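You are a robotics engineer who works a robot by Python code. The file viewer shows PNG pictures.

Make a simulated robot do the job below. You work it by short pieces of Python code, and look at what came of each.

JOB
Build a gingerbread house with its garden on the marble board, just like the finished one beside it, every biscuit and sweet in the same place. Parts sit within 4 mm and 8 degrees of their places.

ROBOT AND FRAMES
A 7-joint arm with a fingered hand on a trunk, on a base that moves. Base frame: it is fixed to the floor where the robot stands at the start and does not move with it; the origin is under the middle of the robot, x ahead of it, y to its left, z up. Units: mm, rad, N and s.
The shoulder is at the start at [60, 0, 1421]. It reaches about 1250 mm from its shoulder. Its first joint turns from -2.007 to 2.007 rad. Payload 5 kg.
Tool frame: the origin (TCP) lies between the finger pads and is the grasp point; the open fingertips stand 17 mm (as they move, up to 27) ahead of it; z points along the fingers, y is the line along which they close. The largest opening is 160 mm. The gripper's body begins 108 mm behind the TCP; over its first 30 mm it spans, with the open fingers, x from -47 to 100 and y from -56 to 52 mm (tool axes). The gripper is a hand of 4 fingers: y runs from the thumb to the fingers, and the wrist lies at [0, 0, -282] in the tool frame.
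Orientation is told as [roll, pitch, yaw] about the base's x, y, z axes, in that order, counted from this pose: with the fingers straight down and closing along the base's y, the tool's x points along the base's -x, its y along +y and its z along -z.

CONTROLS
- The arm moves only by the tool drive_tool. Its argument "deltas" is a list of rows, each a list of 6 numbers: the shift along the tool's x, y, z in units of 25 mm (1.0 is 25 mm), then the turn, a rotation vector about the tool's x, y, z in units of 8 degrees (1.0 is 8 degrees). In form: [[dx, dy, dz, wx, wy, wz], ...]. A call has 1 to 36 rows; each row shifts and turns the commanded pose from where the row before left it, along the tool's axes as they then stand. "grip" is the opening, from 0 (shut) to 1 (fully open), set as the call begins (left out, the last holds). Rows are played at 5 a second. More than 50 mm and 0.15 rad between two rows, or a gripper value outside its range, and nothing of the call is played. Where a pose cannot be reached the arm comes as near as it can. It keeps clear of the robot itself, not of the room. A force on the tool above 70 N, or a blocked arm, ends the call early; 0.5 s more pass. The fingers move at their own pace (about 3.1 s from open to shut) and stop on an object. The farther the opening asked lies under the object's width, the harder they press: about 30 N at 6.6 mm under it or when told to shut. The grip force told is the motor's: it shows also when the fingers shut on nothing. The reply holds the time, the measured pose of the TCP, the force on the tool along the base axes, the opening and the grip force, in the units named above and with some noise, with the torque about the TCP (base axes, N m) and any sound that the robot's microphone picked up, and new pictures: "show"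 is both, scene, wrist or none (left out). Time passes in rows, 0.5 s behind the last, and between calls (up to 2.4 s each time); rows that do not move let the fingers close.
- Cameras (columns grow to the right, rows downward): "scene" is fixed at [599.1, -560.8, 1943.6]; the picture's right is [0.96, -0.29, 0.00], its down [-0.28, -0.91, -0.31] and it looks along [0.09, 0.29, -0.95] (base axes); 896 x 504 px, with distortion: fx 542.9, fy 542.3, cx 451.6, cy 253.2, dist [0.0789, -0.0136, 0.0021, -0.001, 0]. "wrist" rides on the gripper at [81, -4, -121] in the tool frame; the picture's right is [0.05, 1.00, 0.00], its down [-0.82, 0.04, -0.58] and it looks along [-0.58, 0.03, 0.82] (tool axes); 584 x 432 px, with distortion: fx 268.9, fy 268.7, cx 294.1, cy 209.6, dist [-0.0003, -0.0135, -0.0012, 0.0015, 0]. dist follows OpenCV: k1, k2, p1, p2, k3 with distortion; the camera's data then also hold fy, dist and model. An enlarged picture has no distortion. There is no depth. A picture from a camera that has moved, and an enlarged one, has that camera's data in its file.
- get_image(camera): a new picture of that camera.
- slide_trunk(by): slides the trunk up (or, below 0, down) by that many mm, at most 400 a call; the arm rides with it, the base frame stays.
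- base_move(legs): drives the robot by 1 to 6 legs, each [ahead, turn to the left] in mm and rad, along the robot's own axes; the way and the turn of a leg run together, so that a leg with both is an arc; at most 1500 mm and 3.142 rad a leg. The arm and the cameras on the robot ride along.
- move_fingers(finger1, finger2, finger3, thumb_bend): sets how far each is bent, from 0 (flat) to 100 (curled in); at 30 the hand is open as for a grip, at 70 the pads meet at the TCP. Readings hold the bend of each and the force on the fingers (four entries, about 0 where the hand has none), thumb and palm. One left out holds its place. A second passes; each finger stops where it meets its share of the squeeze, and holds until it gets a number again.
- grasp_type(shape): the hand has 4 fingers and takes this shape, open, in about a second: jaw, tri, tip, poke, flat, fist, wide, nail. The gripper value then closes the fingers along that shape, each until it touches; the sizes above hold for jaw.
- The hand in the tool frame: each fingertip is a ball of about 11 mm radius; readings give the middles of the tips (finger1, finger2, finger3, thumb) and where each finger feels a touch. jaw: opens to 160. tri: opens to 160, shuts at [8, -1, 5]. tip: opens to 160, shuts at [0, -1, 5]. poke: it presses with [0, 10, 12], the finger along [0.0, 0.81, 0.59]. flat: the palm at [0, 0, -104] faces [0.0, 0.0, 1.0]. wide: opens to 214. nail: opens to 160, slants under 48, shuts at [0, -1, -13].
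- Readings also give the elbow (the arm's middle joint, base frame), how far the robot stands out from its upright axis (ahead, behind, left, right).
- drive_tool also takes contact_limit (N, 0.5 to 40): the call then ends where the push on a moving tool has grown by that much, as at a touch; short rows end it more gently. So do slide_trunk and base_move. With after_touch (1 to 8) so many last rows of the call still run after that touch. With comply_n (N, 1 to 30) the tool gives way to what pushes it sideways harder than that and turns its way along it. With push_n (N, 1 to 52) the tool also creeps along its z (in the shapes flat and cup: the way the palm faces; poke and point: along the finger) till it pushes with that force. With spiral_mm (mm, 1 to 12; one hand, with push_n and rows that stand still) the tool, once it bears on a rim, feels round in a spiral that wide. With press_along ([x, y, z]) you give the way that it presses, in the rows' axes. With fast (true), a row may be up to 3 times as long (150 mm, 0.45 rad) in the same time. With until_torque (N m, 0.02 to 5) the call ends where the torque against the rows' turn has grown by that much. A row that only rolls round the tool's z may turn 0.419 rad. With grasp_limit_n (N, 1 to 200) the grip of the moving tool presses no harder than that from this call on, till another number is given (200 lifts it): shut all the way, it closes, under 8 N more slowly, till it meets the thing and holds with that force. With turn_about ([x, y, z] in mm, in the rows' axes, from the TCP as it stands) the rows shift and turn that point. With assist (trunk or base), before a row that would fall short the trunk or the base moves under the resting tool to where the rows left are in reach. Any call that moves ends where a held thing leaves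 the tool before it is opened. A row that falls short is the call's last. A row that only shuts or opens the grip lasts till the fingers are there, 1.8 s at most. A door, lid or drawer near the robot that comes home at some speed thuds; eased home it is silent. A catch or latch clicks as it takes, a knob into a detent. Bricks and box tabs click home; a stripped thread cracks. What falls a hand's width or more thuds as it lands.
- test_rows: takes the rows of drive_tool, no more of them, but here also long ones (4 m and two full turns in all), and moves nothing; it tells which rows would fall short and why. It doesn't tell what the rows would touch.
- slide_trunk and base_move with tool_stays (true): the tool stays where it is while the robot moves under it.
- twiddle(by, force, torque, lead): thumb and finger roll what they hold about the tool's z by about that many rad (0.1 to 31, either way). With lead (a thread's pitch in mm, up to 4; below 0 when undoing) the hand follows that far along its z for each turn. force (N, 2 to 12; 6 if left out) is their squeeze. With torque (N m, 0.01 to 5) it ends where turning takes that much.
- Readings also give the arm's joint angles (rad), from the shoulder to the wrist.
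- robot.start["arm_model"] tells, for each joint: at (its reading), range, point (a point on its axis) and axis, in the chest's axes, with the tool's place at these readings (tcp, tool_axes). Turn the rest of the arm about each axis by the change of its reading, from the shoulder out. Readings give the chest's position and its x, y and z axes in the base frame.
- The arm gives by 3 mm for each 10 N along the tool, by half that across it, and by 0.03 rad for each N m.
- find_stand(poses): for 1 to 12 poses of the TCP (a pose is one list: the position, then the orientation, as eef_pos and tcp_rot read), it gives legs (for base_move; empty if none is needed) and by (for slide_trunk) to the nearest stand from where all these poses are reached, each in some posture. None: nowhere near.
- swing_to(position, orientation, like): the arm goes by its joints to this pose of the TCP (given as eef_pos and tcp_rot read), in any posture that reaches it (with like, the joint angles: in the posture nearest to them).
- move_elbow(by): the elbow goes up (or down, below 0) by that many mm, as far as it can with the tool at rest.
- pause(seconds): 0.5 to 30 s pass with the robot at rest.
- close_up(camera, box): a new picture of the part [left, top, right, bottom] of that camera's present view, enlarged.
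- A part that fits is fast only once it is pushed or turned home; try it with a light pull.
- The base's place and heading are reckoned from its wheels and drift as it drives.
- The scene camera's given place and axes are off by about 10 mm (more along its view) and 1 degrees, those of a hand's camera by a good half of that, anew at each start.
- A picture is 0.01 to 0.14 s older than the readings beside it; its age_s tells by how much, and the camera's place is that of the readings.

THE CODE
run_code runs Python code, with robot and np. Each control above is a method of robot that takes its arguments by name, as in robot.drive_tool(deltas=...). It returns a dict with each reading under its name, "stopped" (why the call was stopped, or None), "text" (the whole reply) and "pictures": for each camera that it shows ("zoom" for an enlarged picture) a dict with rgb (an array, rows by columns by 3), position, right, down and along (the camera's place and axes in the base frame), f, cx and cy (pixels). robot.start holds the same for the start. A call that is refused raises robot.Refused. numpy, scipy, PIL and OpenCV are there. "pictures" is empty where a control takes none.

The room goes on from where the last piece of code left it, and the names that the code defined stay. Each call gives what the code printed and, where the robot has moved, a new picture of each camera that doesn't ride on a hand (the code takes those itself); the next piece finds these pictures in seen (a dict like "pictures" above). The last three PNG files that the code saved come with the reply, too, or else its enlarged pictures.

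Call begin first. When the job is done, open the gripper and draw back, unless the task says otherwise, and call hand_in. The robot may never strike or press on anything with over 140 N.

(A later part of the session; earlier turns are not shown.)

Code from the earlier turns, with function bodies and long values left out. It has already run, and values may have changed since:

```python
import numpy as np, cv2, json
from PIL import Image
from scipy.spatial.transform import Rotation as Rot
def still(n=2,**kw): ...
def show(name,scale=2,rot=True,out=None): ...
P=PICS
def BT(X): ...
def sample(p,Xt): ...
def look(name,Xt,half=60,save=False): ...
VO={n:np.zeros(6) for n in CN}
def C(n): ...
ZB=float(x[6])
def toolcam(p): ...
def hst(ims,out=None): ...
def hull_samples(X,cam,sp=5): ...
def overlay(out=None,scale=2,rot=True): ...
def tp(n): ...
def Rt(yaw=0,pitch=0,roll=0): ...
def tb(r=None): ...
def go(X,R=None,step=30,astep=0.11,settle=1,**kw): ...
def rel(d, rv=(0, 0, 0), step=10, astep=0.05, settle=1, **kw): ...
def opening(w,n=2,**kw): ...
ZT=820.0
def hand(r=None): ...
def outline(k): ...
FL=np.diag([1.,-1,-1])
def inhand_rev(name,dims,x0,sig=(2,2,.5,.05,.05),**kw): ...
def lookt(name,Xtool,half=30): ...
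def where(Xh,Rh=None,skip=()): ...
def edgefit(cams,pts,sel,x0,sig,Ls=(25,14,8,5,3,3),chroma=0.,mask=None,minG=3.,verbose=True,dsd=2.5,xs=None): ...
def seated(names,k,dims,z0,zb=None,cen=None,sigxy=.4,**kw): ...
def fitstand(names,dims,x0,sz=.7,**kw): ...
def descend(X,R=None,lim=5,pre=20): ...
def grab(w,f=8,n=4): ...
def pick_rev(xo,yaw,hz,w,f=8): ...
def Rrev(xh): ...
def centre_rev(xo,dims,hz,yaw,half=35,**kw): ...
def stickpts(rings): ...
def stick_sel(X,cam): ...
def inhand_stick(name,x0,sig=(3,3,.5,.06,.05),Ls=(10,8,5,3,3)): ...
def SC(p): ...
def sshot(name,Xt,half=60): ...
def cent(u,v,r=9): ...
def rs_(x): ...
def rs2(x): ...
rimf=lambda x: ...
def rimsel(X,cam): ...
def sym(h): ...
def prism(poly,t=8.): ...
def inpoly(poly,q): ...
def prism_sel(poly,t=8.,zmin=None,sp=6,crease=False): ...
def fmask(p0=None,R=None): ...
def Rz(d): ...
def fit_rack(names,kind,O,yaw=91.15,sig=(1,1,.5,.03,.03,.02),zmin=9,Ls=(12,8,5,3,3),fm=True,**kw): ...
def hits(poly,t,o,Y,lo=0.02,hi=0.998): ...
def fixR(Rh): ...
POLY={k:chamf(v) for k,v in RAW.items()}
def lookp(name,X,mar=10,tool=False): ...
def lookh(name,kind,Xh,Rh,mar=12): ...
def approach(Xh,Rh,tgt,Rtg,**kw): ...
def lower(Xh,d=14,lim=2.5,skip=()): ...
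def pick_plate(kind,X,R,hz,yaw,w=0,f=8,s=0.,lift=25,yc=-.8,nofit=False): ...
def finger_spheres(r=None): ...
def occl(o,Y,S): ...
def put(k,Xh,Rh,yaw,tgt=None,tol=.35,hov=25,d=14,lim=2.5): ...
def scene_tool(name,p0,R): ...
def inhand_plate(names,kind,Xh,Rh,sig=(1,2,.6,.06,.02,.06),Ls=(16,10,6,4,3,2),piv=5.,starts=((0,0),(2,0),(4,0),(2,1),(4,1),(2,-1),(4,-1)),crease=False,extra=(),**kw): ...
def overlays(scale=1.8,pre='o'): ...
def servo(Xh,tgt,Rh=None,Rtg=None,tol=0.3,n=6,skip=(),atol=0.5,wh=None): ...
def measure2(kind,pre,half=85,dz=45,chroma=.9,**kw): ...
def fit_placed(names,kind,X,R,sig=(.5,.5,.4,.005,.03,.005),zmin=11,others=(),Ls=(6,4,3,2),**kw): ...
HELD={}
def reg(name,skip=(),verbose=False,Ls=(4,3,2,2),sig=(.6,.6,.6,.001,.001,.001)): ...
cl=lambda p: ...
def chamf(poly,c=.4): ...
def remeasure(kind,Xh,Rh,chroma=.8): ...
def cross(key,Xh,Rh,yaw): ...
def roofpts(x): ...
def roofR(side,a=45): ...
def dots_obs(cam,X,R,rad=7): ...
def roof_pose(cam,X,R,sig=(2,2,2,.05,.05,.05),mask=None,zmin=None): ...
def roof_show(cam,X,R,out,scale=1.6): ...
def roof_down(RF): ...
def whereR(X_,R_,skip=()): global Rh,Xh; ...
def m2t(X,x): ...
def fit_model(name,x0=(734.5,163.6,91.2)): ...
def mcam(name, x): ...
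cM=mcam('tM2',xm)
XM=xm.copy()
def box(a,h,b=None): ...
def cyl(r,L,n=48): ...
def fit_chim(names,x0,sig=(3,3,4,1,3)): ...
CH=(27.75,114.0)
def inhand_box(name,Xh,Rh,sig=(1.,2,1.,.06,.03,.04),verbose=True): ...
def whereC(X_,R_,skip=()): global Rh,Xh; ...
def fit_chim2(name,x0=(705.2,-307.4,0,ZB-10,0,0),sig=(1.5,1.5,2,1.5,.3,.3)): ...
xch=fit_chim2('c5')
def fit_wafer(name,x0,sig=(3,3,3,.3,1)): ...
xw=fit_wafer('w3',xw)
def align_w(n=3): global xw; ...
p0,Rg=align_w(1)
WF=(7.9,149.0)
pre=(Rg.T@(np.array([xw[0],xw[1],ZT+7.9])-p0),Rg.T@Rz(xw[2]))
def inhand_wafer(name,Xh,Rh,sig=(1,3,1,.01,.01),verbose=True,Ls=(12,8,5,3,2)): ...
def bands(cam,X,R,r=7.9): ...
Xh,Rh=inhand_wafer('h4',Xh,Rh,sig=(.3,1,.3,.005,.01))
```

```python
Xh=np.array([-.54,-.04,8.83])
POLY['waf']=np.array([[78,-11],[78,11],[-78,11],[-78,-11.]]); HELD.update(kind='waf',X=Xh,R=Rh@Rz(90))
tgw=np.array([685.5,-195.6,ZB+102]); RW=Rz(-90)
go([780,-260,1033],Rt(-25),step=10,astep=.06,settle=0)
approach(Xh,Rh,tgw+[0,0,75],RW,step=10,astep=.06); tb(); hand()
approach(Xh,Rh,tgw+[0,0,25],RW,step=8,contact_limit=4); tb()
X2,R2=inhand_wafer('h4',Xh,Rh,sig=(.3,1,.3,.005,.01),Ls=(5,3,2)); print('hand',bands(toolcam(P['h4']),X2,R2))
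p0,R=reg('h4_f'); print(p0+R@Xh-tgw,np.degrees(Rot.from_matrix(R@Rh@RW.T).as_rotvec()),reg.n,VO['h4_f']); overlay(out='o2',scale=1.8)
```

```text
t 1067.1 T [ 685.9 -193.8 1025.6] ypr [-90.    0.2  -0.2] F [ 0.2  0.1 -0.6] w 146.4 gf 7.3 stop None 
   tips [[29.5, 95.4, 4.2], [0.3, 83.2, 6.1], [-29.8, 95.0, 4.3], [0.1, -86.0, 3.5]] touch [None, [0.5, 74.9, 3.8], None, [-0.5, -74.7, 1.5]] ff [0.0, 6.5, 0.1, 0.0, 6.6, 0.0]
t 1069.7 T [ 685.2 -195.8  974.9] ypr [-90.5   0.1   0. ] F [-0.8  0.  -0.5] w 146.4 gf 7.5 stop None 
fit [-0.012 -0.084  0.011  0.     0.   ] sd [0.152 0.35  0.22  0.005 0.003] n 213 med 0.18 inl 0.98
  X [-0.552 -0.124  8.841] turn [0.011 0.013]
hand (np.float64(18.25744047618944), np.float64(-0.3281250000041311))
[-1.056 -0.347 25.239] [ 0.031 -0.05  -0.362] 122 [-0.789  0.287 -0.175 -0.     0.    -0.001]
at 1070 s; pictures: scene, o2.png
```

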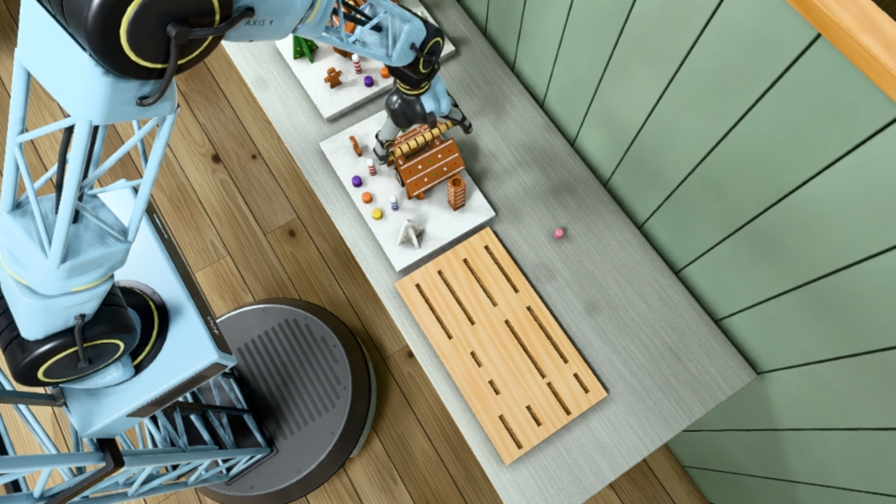

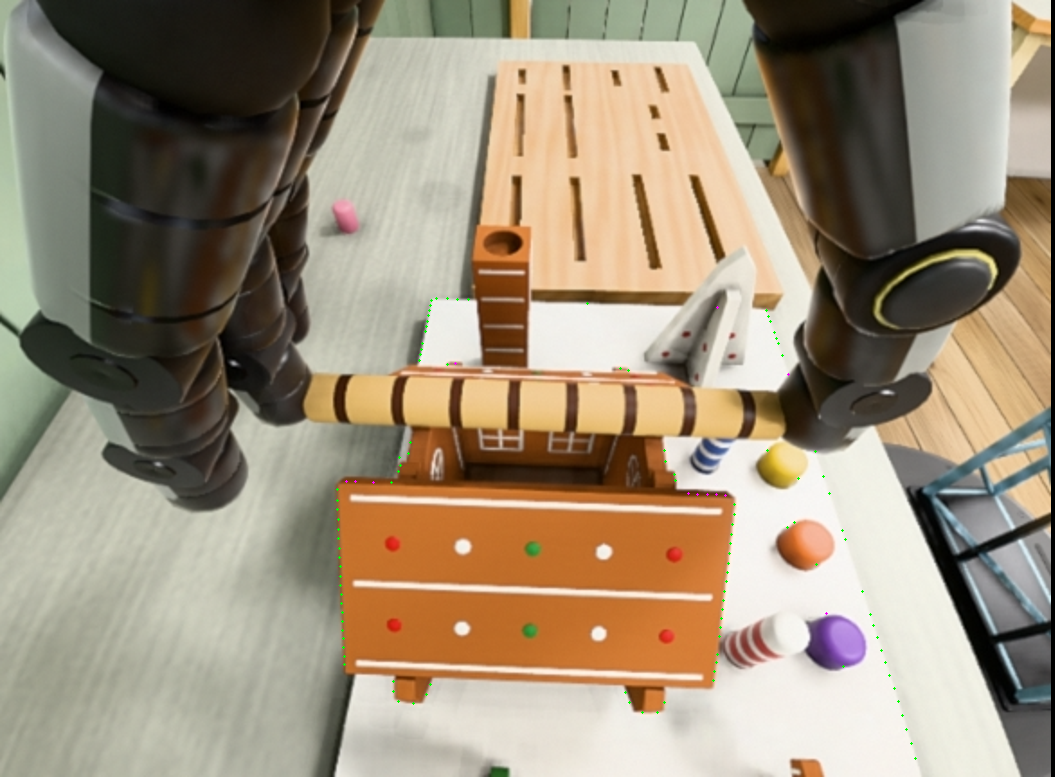

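```python
X,Ro,p0=servo(Xh,tgw+[0,0,10],Rh,RW,tol=.45,n=4,atol=.3); tb()
r=rel([0,0,-12.5],step=.9,contact_limit=1.5); tb(); hand(); print(r['wrist_torque'])
X2,R2=inhand_wafer('h4',Xh,Rh,sig=(.5,1,.5,.005,.01),Ls=(5,3,2))
p0,R=reg('h4_f'); print(p0+R@X2-tgw,np.degrees(Rot.from_matrix(R@R2@RW.T).as_rotvec()),reg.n,VO['h4_f']); show('h4',out='o1',scale=1.8)
```

```text
err [-1.06 -0.36 15.27] rot [ 0.03 -0.04 -0.36] n 110
  err [0.45 0.1  0.08] rot [0.06 0.01 0.15] n 96
t 1071.1 T [ 686.7 -195.3  958.9] ypr [-90.    0.1  -0.1] F [-0.1  0.4 -0.9] w 146.4 gf 7.7 stop None 
t 1074.4 T [ 686.1 -195.3  949.5] ypr [-90.    0.1   0.1] F [-0.7 -0.4  2.1] w 148.1 gf 7.6 stop stopped in row 14: the force on the tool changed by as much as was asked; the commanded pose now lies on the row's line, as far along as the tool got 
   tips [[29.5, 95.4, 4.2], [-0.4, 82.5, 7.5], [-29.8, 95.0, 4.3], [0.1, -86.9, 4.6]] touch [None, [-0.8, 74.0, 4.8], None, [0.5, -75.9, 1.9]] ff [0.0, 6.3, 0.0, 0.1, 5.9, 0.0]
[0.03, -0.12, 0.01]
fit [ 0.104 -0.35  -0.101  0.001 -0.002] sd [0.266 0.56  0.371 0.005 0.003] n 186 med 0.23 inl 0.94
  X [-0.436 -0.39   8.729] turn [ 0.062 -0.109]
[0.617 0.028 0.889] [ 0.029 -0.059  0.25 ] 109 [ 0.16   1.089  0.477 -0.    -0.001 -0.   ]
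at 1074 s; pictures: scene, o1.png
```

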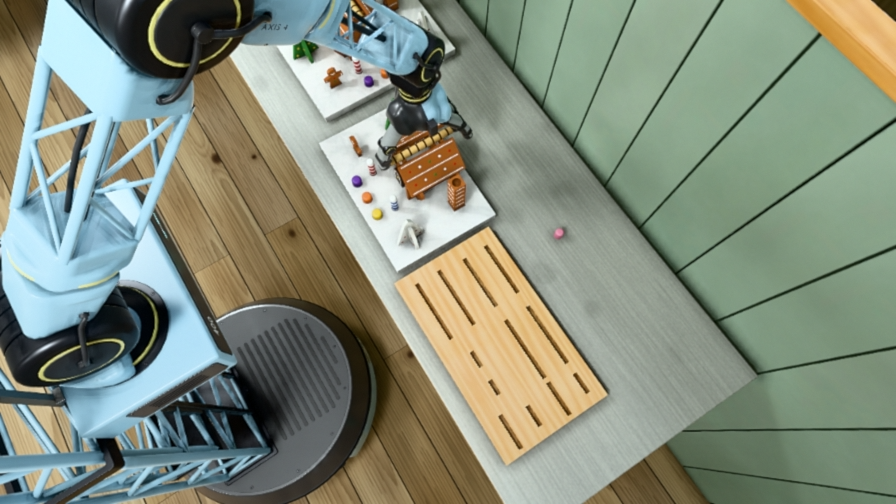

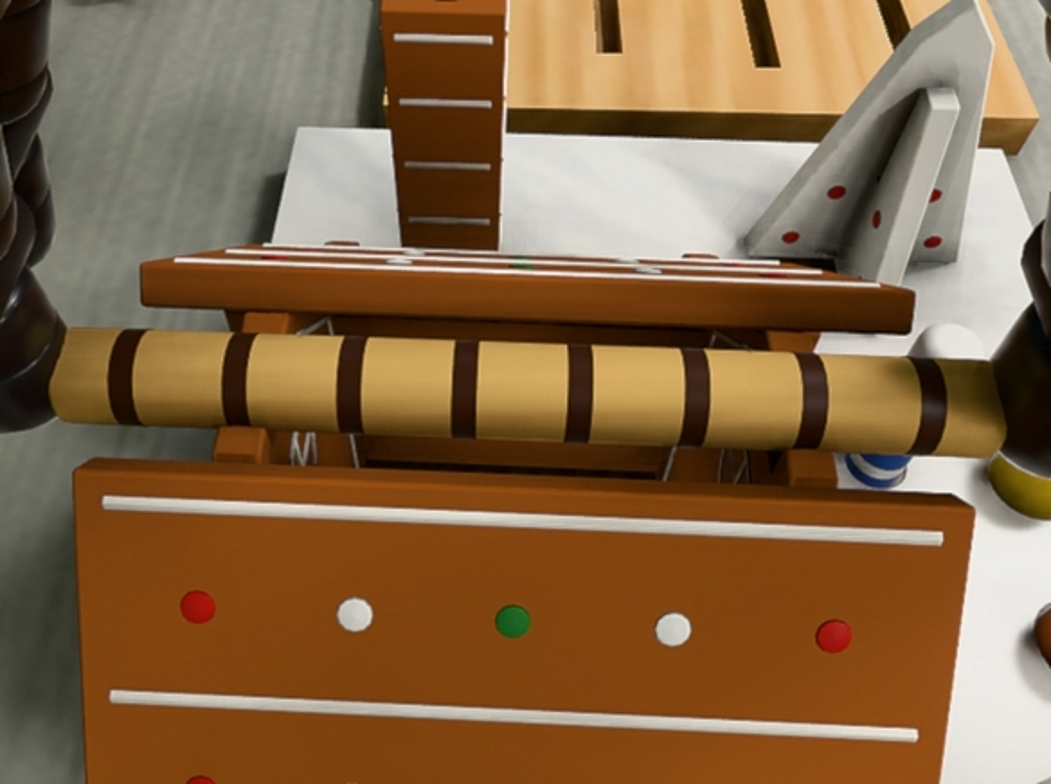

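```python
r=opening(160,4); tb(); hand()
r=rel([0,0,22],step=2,settle=0,contact_limit=2); tb(); hand()
if not r['stopped']:
    r=rel([0,0,70],step=12,settle=2); tb(); HELD.clear()
    look('a2',tgw,70); reg('a2_f'); VO['a2']=VO['a2_f']
    xwf=edgefit([C('a2')],lambda x:cyl(*WF)@Rz(x[2]).T+[x[0],x[1],ZB+102.8],hull_samples,[*tgw[:2],-90],(2,2,1),Ls=(5,3,2),chroma=.7); print(bands(C('a2'),np.array([xwf[0],xwf[1],ZB+102.8]),Rz(xwf[2]))); overlay(out='o1',scale=1.6)
```

```text
t 1076.9 T [ 687.1 -195.3  949.4] ypr [-90.    0.1  -0.1] F [ 0.2  0.3 -0.4] w 159.8 gf 0.1 stop None 
   tips [[29.5, 124.7, -14.8], [-0.2, 89.8, 7.0], [-29.6, 125.3, -14.9], [-0.2, -92.7, 4.7]] touch None ff [0.0, 0.1, 0.0, 0.1, 0.0, 0.0]
t 1079.5 T [ 686.  -195.   971.6] ypr [-90.    0.1  -0.1] F [ 0.5 -0.2 -0.5] w 159.8 gf 0.0 stop None 
   tips [[29.5, 124.7, -14.8], [-0.2, 89.8, 7.0], [-29.6, 125.3, -14.9], [-0.2, -92.7, 4.7]] touch None ff [0.0, 0.1, 0.0, 0.0, 0.0, 0.1]
t 1081.1 T [ 685.4 -195.5 1043.2] ypr [-90.    0.1  -0.1] F [-0.9 -0.2  0.4] w 159.8 gf 0.0 stop None 
fit [ 685.596 -194.704  -89.941] sd [0.196 0.065 0.079] n 195 med 0.16 inl 0.94
(np.float64(17.94761904761803), np.float64(0.02499999999584955))
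at 1081 s; pictures: scene, o1.png
```

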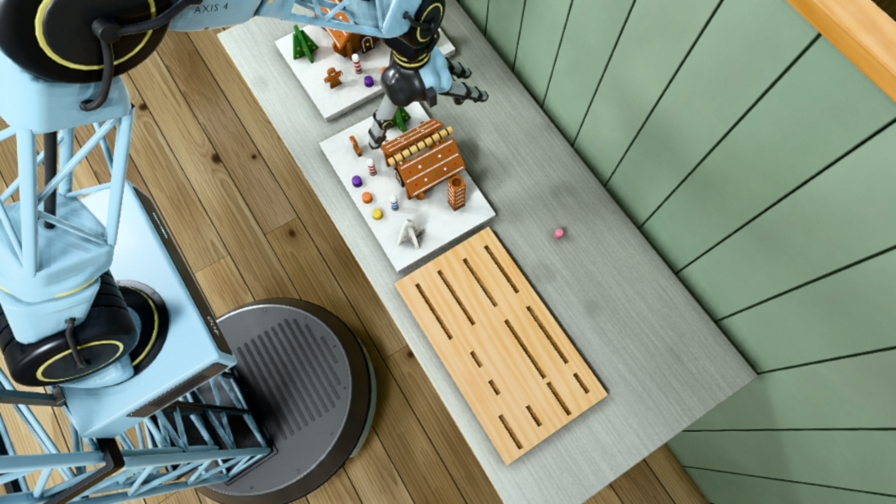

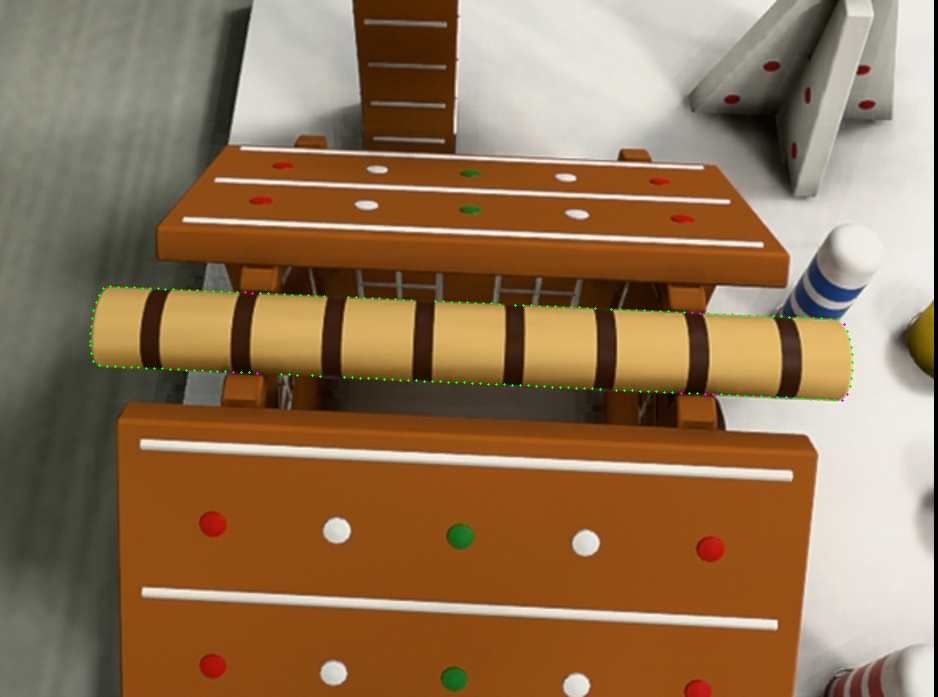

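```python
PK=(8.95,25.0,4.1,1.5)
go([705,-290,1035],Rt(-90),step=15,settle=3)
xch2=fit_chim2('c6',xch); print('top',xch2[3]+CH[1]-ZB); overlay(out='o2',scale=1.5)
go([800,-420,1040],Rt(-45),step=20,astep=.09,settle=0); go([858.6,-484,1000],Rt(0),step=20,astep=.09)
r=opening(40,3)
go([858.6,-484,ZT+85],Rt(0),step=15,settle=3); tb()
look('p3',[858.6,-484,ZT+12],30); xo=fitstand(['p3'],PK,[858.6,-484],chroma=.7); overlay(out='o1',scale=1.3)
```

```text
fit [ 704.57  -307.011    0.176  829.02    -0.078   -0.001] sd [0.212 0.527 0.336 0.616 0.268 0.112] n 141 med 0.13 inl 1.0
top 104.14492129352129
t 1093.9 T [ 858.  -484.6  904.2] ypr [0.  0.2 0. ] F [-0.6 -0.4 -0.7] w 40.4 gf 0.1 stop None 
fit [ 859.652 -483.542  820.318] sd [0.238 0.052 0.51 ] n 102 med 0.16 inl 1.0
at 1094 s; pictures: scene, o2.png, o1.png
```

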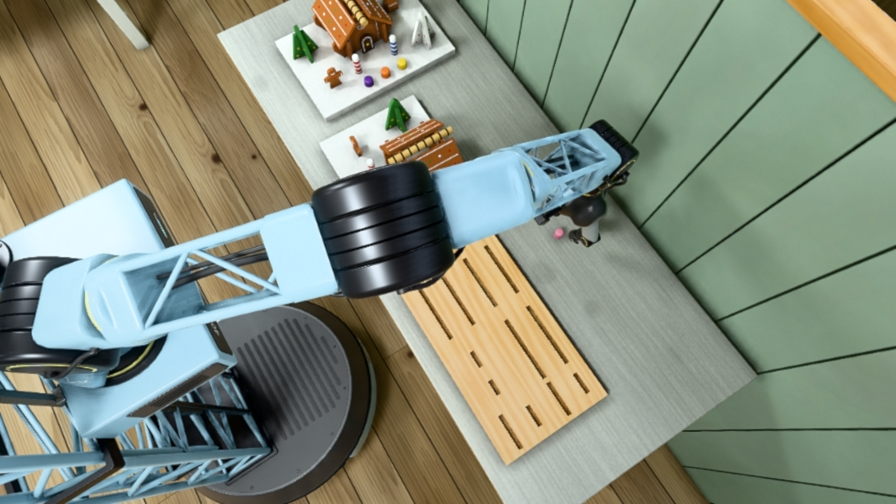

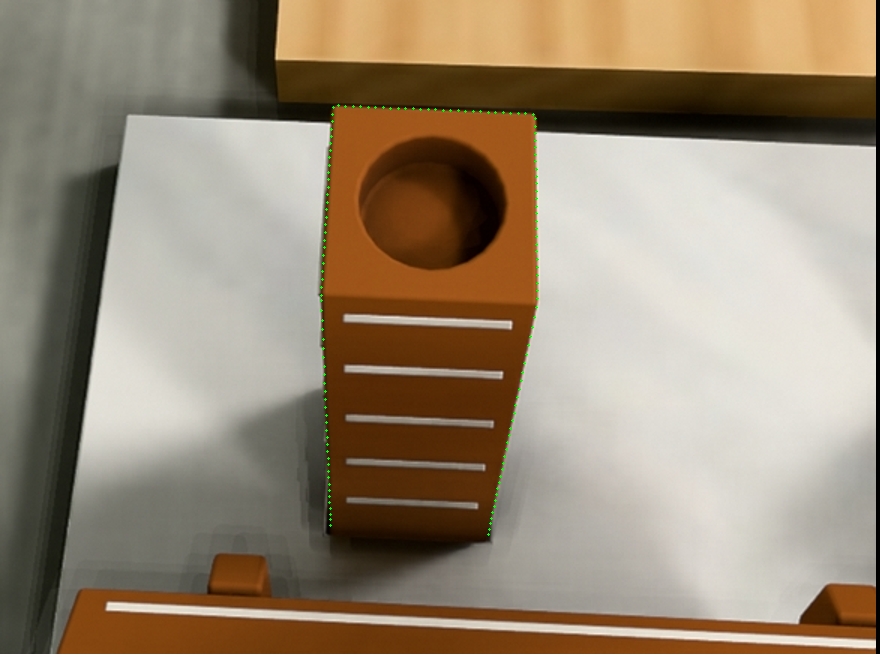

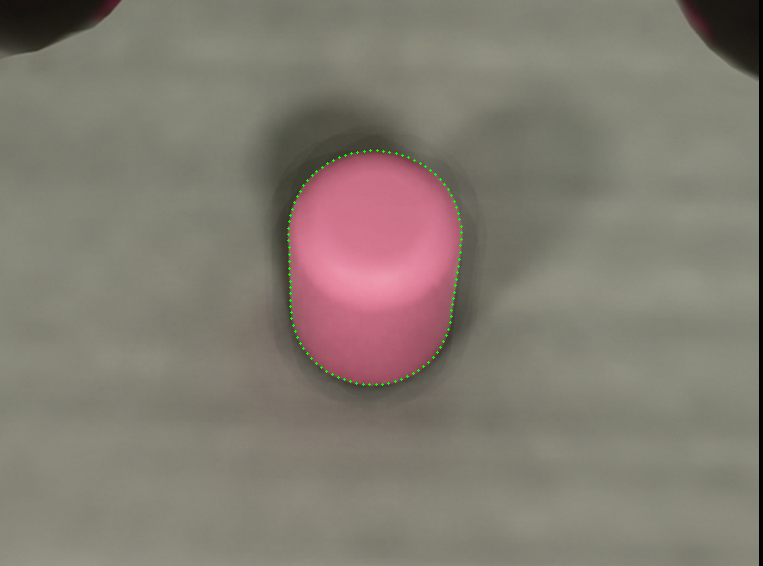

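```python
hz=centre_rev([xo[0],xo[1],ZT],PK,23.0,0,half=28,chroma=.7); print('hz',hz); hand()
r=grab(4,7,6)
r=rel([0,0,8],step=2,settle=0); r=rel([0,0,35],step=8,settle=2); tb(); hand()
lookt('h5',[0,0,hz-12],24); xh=inhand_rev('h5',PK,[0,0,hz,0,0],chroma=.7,mask=fmask()); overlay(out='o1',scale=1.5)
```

```text
t 1097.6 T [ 859.7 -483.1  843. ] ypr [ 0.  -0.2 -0.1] F [ 0.2 -0.1 -0.1] w 40.4 gf 0.1 stop None 
fit [ 859.352 -484.981  819.643] sd [0.24  0.05  0.343] n 115 med 0.3 inl 1.0
  in tool [ 0.137 -1.138  5.525]
hz 23.52244687883956
   tips [[29.6, 123.8, -14.2], [0.3, 29.3, 6.1], [-29.2, 124.7, -14.7], [0.4, -33.0, 4.0]] touch None ff [0.1, 0.1, 0.0, 0.0, 0.0, 0.0]
t 1100.7 T [ 859.7 -483.   842.9] ypr [ 0.  -0.2 -0.1] F [-0.2  0.1  0. ] w 16.7 gf 7.0 stop None 
   tips [[29.7, 96.1, 3.8], [-0.3, 18.1, 6.2], [-29.4, 95.2, 4.8], [-0.5, -17.6, 3.4]] touch [None, [0.2, 9.9, 5.1], None, [0.7, -7.9, 3.9]] ff [0.1, 5.4, 0.0, 0.0, 5.5, 0.1]
t 1103.4 T [ 860.8 -482.5  886.8] ypr [ 0.  -0.3  0. ] F [-0.6  0.2 -0.4] w 16.7 gf 7.4 stop None 
   tips [[29.7, 96.1, 3.8], [-0.3, 18.1, 6.2], [-29.4, 95.2, 4.8], [-0.5, -17.6, 3.4]] touch [None, [0.5, 10.7, 4.9], None, [0.4, -7.4, 3.8]] ff [0.0, 5.4, 0.1, 0.0, 5.4, 0.0]
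fit [-0.27   0.46  23.484  0.031  0.013] sd [0.222 0.086 0.464 0.008 0.013] n 96 med 0.21 inl 0.97
  tilt deg [1.792 0.744]
at 1103 s; pictures: scene, o1.png
```

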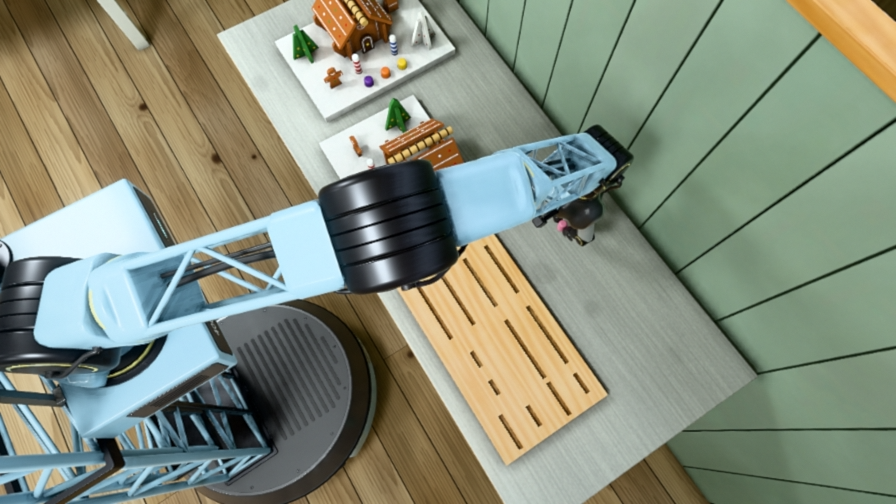

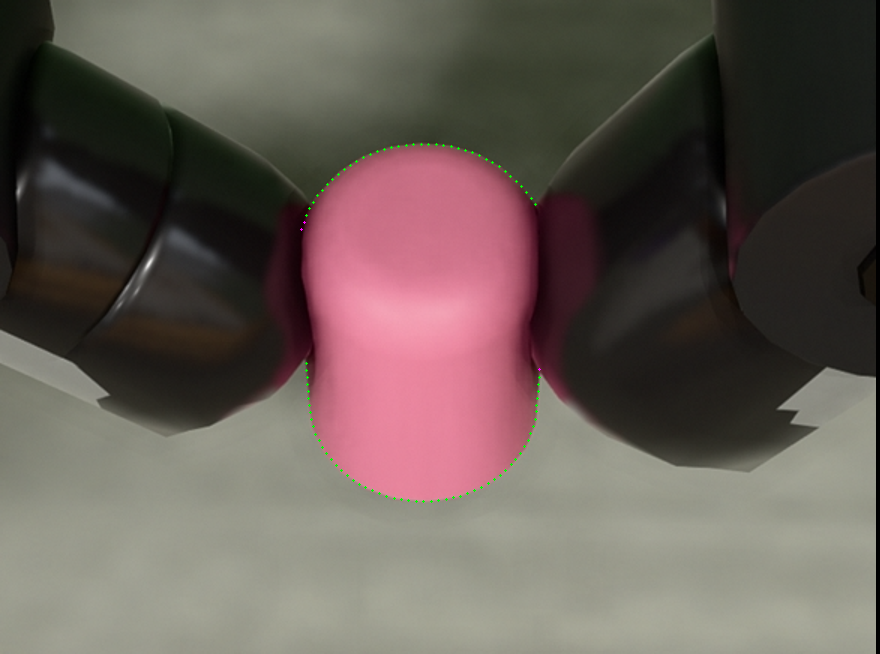

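```python
Xh,Rh=xh[:3].copy(),Rrev(xh); Rtg=Rt(-90)@FL
tgh=np.array([704.6,-307.05,ZB+104.5])
go([840,-470,1020],Rt(0),step=15,settle=0); go([770,-400,1030],Rt(-45),step=15,astep=.08,settle=0)
approach(Xh,Rh,tgh+[0,0,55],Rtg,step=15,astep=.08)
approach(Xh,Rh,tgh+[0,0,28],Rtg,step=8,contact_limit=4); tb(); hand()
lookt('h5',[0,0,hz-12],24); xh=inhand_rev('h5',PK,xh,chroma=.7,mask=fmask(),Ls=(6,4,3,2)); Xh,Rh=xh[:3].copy(),Rrev(xh)
def hole(name,x0,r=None):
    look(name,x0,26); reg(name+'_f'); VO[name]=VO[name+'_f']; p0,R=tp(name); fm=fmask(p0,R)
    Sx=np.c_[(Xh+np.outer(np.arange(4,24,4),Rh[:,2]))@R.T+p0,np.full(5,10.5)]; t=np.arange(64)*2*np.pi/64
    def pts(x):
        ci=np.c_[x[2]*np.cos(t),x[2]*np.sin(t),0*t]; return np.vstack([ci,box(CH[0],0)[:4]])+[x[0],x[1],x0[2]]
    def sel(X,c): return np.array([(i,(i+1)%64,0.) for i in range(64)]+[(64+i,64+(i+1)%4,s) for i in range(4) for s in np.linspace(.1,.9,12)])
    return edgefit([C(name)],pts,sel,[x0[0],x0[1],9.6],(1,1,.3),Ls=(8,5,3,2),mask=lambda Y,c:fm(Y,c)&~occl(BT(c['position']),Y,Sx),minG=1.5),p0,R
xhole,p0,R=hole('z3',tgh); overlay(out='o1',scale=1.6); print(p0+R@Xh-tgh,reg.n)
```

```text
t 1112.5 T [ 704.1 -304.6  995.4] ypr [-89.9  -0.8   2.2] F [ 0.1  0.8 -0.9] w 14.4 gf 6.9 stop None 
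   tips [[30.0, 95.1, 5.3], [-0.3, 18.1, 6.2], [-29.7, 94.0, 4.0], [-0.1, -19.5, 4.2]] touch [None, [0.0, 9.0, 6.3], None, [0.3, -7.4, 3.8]] ff [0.0, 5.5, 0.1, 0.0, 5.6, 0.0]
fit [ 0.003  0.345 23.504  0.012  0.003] sd [0.215 0.079 0.453 0.007 0.012] n 92 med 0.3 inl 1.0
  tilt deg [0.705 0.154]
fit [ 704.651 -306.783    9.663] sd [0.044 0.091 0.066] n 82 med 0.38 inl 0.77
[ 0.918  2.156 27.708] 94
at 1113 s; pictures: scene, o1.png
```

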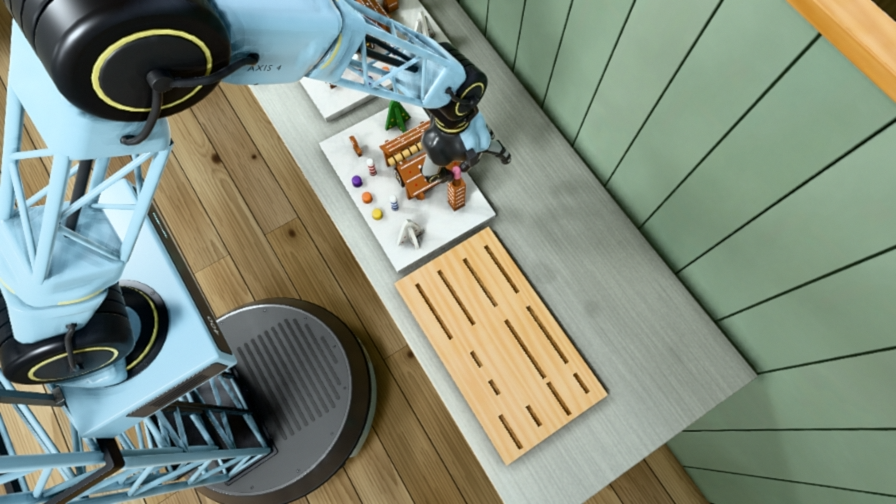

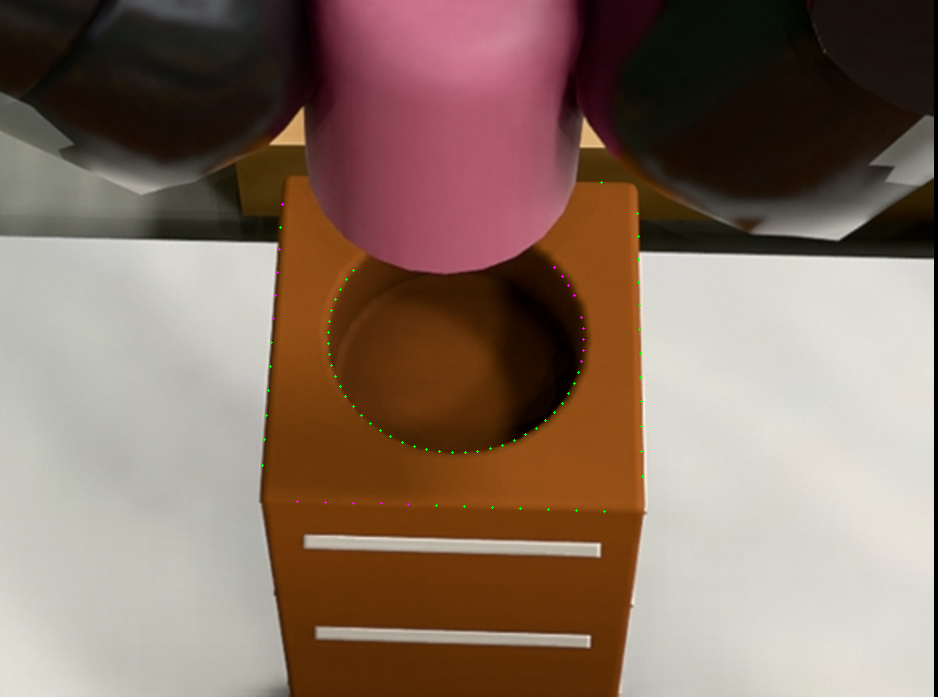

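```python
tgh=np.array([704.6,-306.95,ZB+104.5])
X,Ro,p0=servo(Xh,tgh+[0,0,2.5],Rh,Rtg,tol=.3,n=6,atol=.7); tb()
look('z4',tgh,22); show('z4',out='o1',scale=1.3)
if np.all(abs((X-tgh)[:2])<.55):
    r=rel([0,0,-12],step=.9,contact_limit=1.5); tb(); hand(); print(r['wrist_torque'])
    X,Ro,p0=where(Xh,Rh); print('bottom',X-tgh)
    look('z5',tgh+[0,0,5],26); show('z5',out='o2',scale=1.3)
```

```text
err [ 0.93  2.07 25.22] rot [-0.69 -1.49  0.12] n 92
  err [-0.07 -0.73 -0.42] rot [ 0.12 -0.2  -0.32] n 76
  err [-0.07 -0.73 -0.34] rot [ 0.12 -0.2  -0.33] n 76
  err [ 0.58  0.31 -0.41] rot [ 0.16 -0.17 -0.33] n 125
  err [-0.68  0.19  0.49] rot [ 0.09 -0.18 -0.34] n 76
  err [-0.03 -0.02  0.28] rot [ 0.12 -0.2  -0.33] n 76
t 1117.6 T [ 703.7 -306.6  970.3] ypr [-90.4   0.    0.9] F [-0.6  0.5 -0.7] w 14.4 gf 7.2 stop None 
t 1120.6 T [ 704.4 -308.4  960. ] ypr [-90.4   0.    0.9] F [0.2 0.1 1.5] w 14.4 gf 6.9 stop stopped in row 12: the force on the tool changed by as much as was asked; the commanded pose now lies on the row's line, as far along as the tool got 
   tips [[30.0, 95.1, 5.3], [-0.3, 18.1, 6.2], [-29.7, 94.0, 4.0], [-0.1, -19.5, 4.2]] touch [None, [-0.8, 9.6, 6.6], None, [0.6, -7.9, 4.3]] ff [0.1, 6.1, 0.0, 0.0, 5.7, 0.0]
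[0.0, -0.01, 0.04]
bottom [ 0.    -0.172 -6.944]
at 1121 s; pictures: scene, o1.png, o2.png
```

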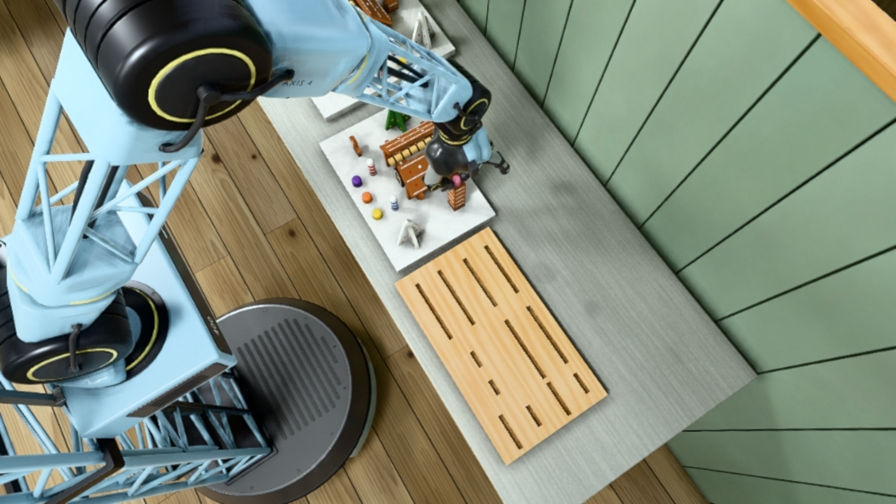

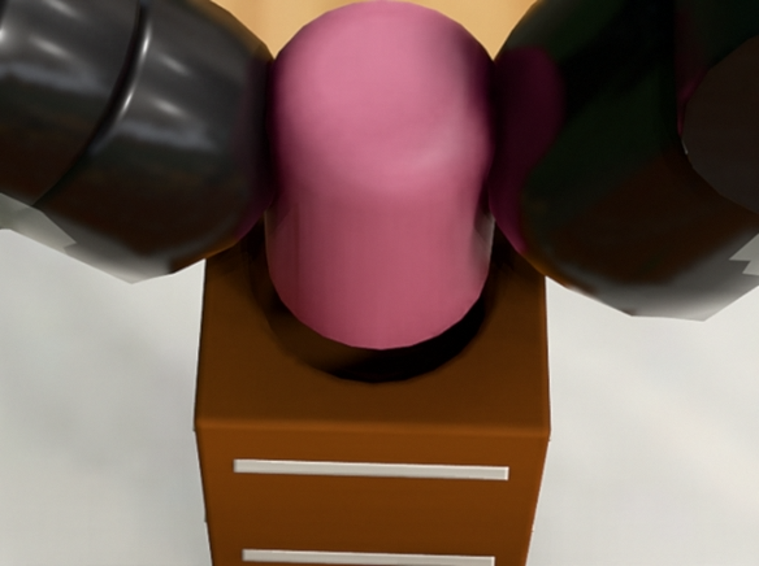

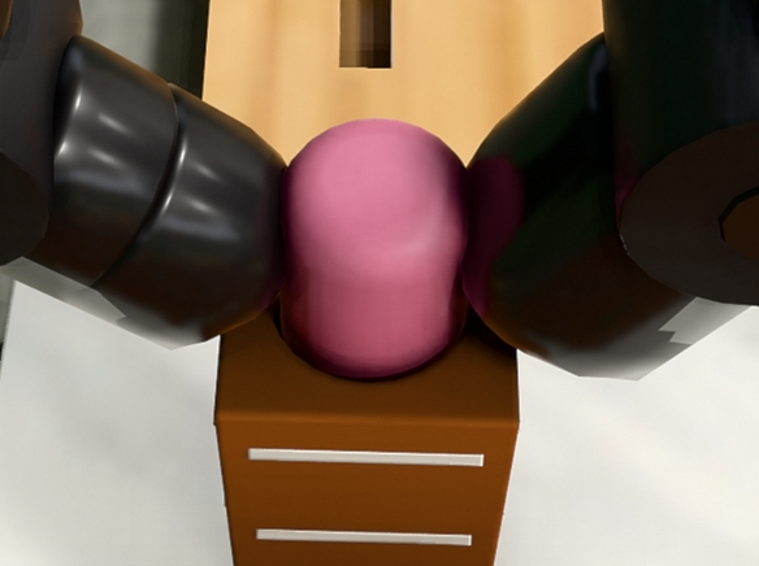

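```python
r=opening(40,4); tb(); hand()
r=rel([0,0,28],step=3,settle=0,contact_limit=2.5); tb()
if not r['stopped']:
    r=rel([0,0,25],step=8,settle=2); tb()
    look('z6',tgh+[0,0,-10],45); reg('z6_f'); VO['z6']=VO['z6_f']; show('z6',out='o1',scale=1.5)
    r=rel([0,0,50],step=12,settle=1); opening(160,2)
sshot('s1',[650,-195,ZB+40],190); show('s1',out='o2',scale=1.2,rot=False)
```

```text
t 1123.2 T [ 704.4 -308.3  959.8] ypr [-90.4   0.    0.9] F [-0.8 -0.4 -0.5] w 39.2 gf 0.0 stop None 
   tips [[29.6, 124.3, -15.7], [-0.9, 30.8, 5.8], [-30.0, 125.2, -14.4], [0.5, -31.7, 4.0]] touch None ff [0.0, 0.1, 0.0, 0.0, 0.0, 0.0]
t 1125.6 T [ 704.7 -306.3  988.4] ypr [-90.4   0.    1. ] F [ 0.7 -0.8 -0.3] w 39.2 gf 0.1 stop None 
t 1126.9 T [ 703.5 -307.7 1014.3] ypr [-90.4   0.    0.9] F [-0.2 -0.5 -0.1] w 39.2 gf 0.0 stop None
at 1131 s; pictures: scene, o1.png, o2.png
```

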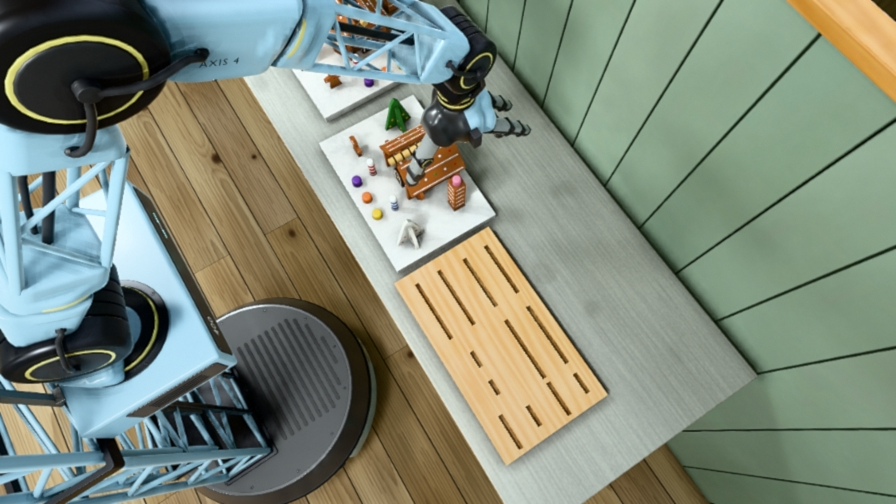

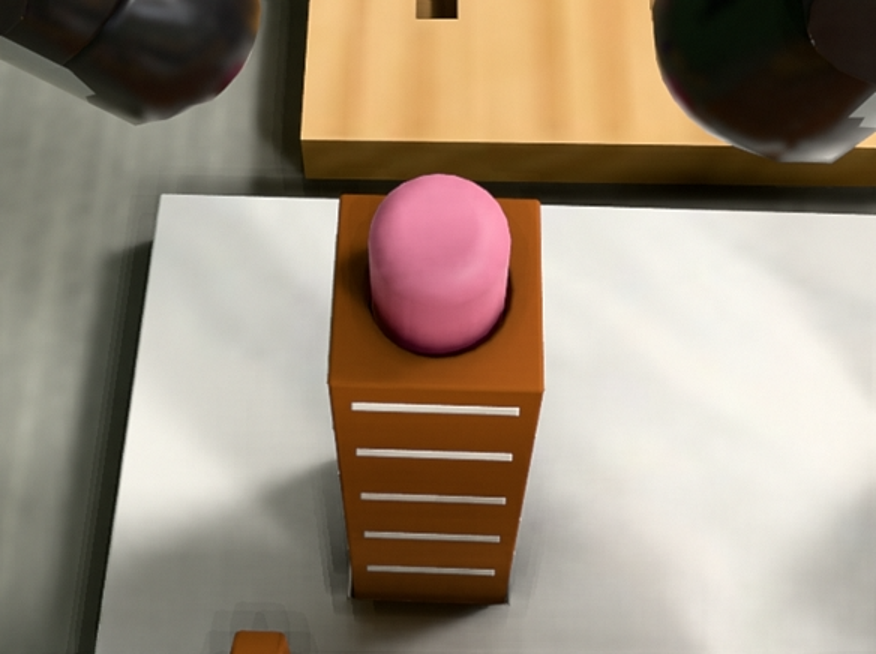

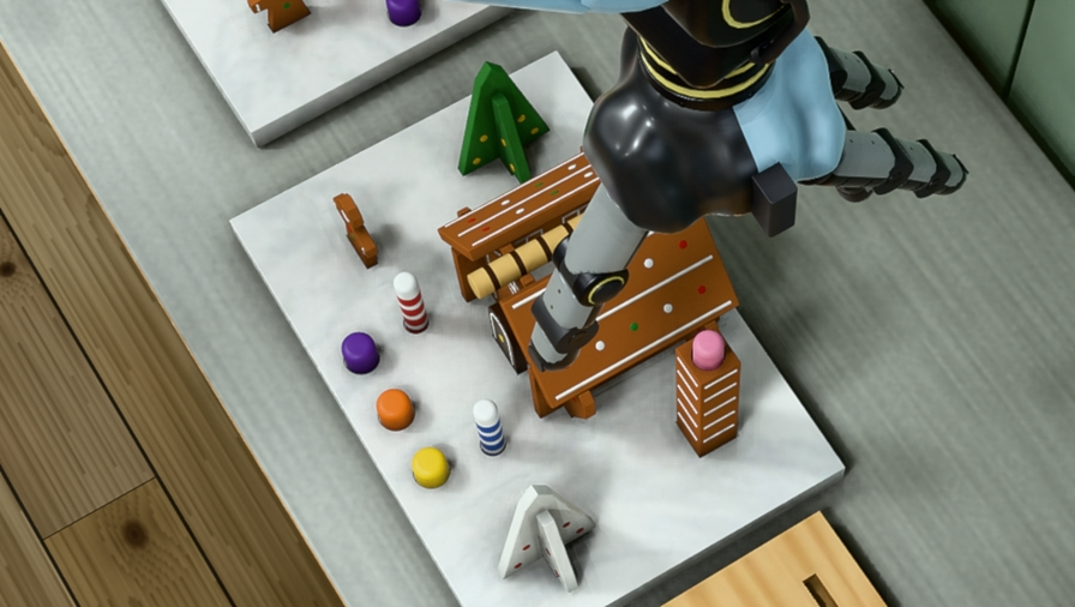

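```python
go([690,-260,1070],Rt(-90),step=15,settle=0)
vL=np.array([640,-110,1060.]); vF=np.array([540,-195,1060.])
go(vL,Rt(-90),step=20,settle=3); tb()
TT={'treeG':([695,-63,ZB+45],65),'treeW':([578,-324,ZB+45],65),'chim':([705,-307,ZB+70],70),'front':([600,-170,ZB+30],95)}
def views(tag,f=lambda X:np.array(X,float)):
    for k,(X,h) in TT.items(): look(tag+k,f(X),h)
views('AL')
go([580,-160,1075],Rt(-45),step=20,astep=.09,settle=0); go(vF,Rt(0),step=20,astep=.09,settle=3); tb(); views('AF')
go([620,0,1085],Rt(0),step=25,settle=0); go(m2t(vL,XM),Rt(-90+XM[2]),step=25,settle=3); tb(); views('ML',lambda X:m2t(X,XM))
go([680,120,1075],Rt(45),step=20,astep=.09,settle=0); go(m2t(vF,XM),Rt(XM[2]),step=20,astep=.09,settle=3); tb(); views('MF',lambda X:m2t(X,XM))
I=lambda n,s=1.5:Image.fromarray(P[n]['rgb']).rotate(180).resize((int(584*s),int(432*s)),Image.BICUBIC)
hst([I('AFfront_f'),I('MFfront_f')],'o1'); hst([I('ALfront_f'),I('MLfront_f')],'o2')
```

```text
t 1134.9 T [ 640.6 -109.4 1060.6] ypr [-89.9   0.   -0.2] F [-0.5 -0.2  0.5] w 159.9 gf 0.0 stop None 
t 1139.7 T [ 539.8 -194.7 1058.9] ypr [-0.3  0.1 -0.1] F [1.1 0.2 0.3] w 159.9 gf 0.1 stop None 
t 1144.0 T [ 648.4  161.1 1060.7] ypr [1.2 0.1 0.3] F [ 0.   0.8 -0.1] w 159.9 gf 0.0 stop None 
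t 1148.9 T [ 737.1   62.1 1061.3] ypr [91.3 -0.2  0.1] F [0.3 1.1 0.1] w 159.9 gf 0.0 stop None
at 1149 s; pictures: scene, o1.png, o2.png
```

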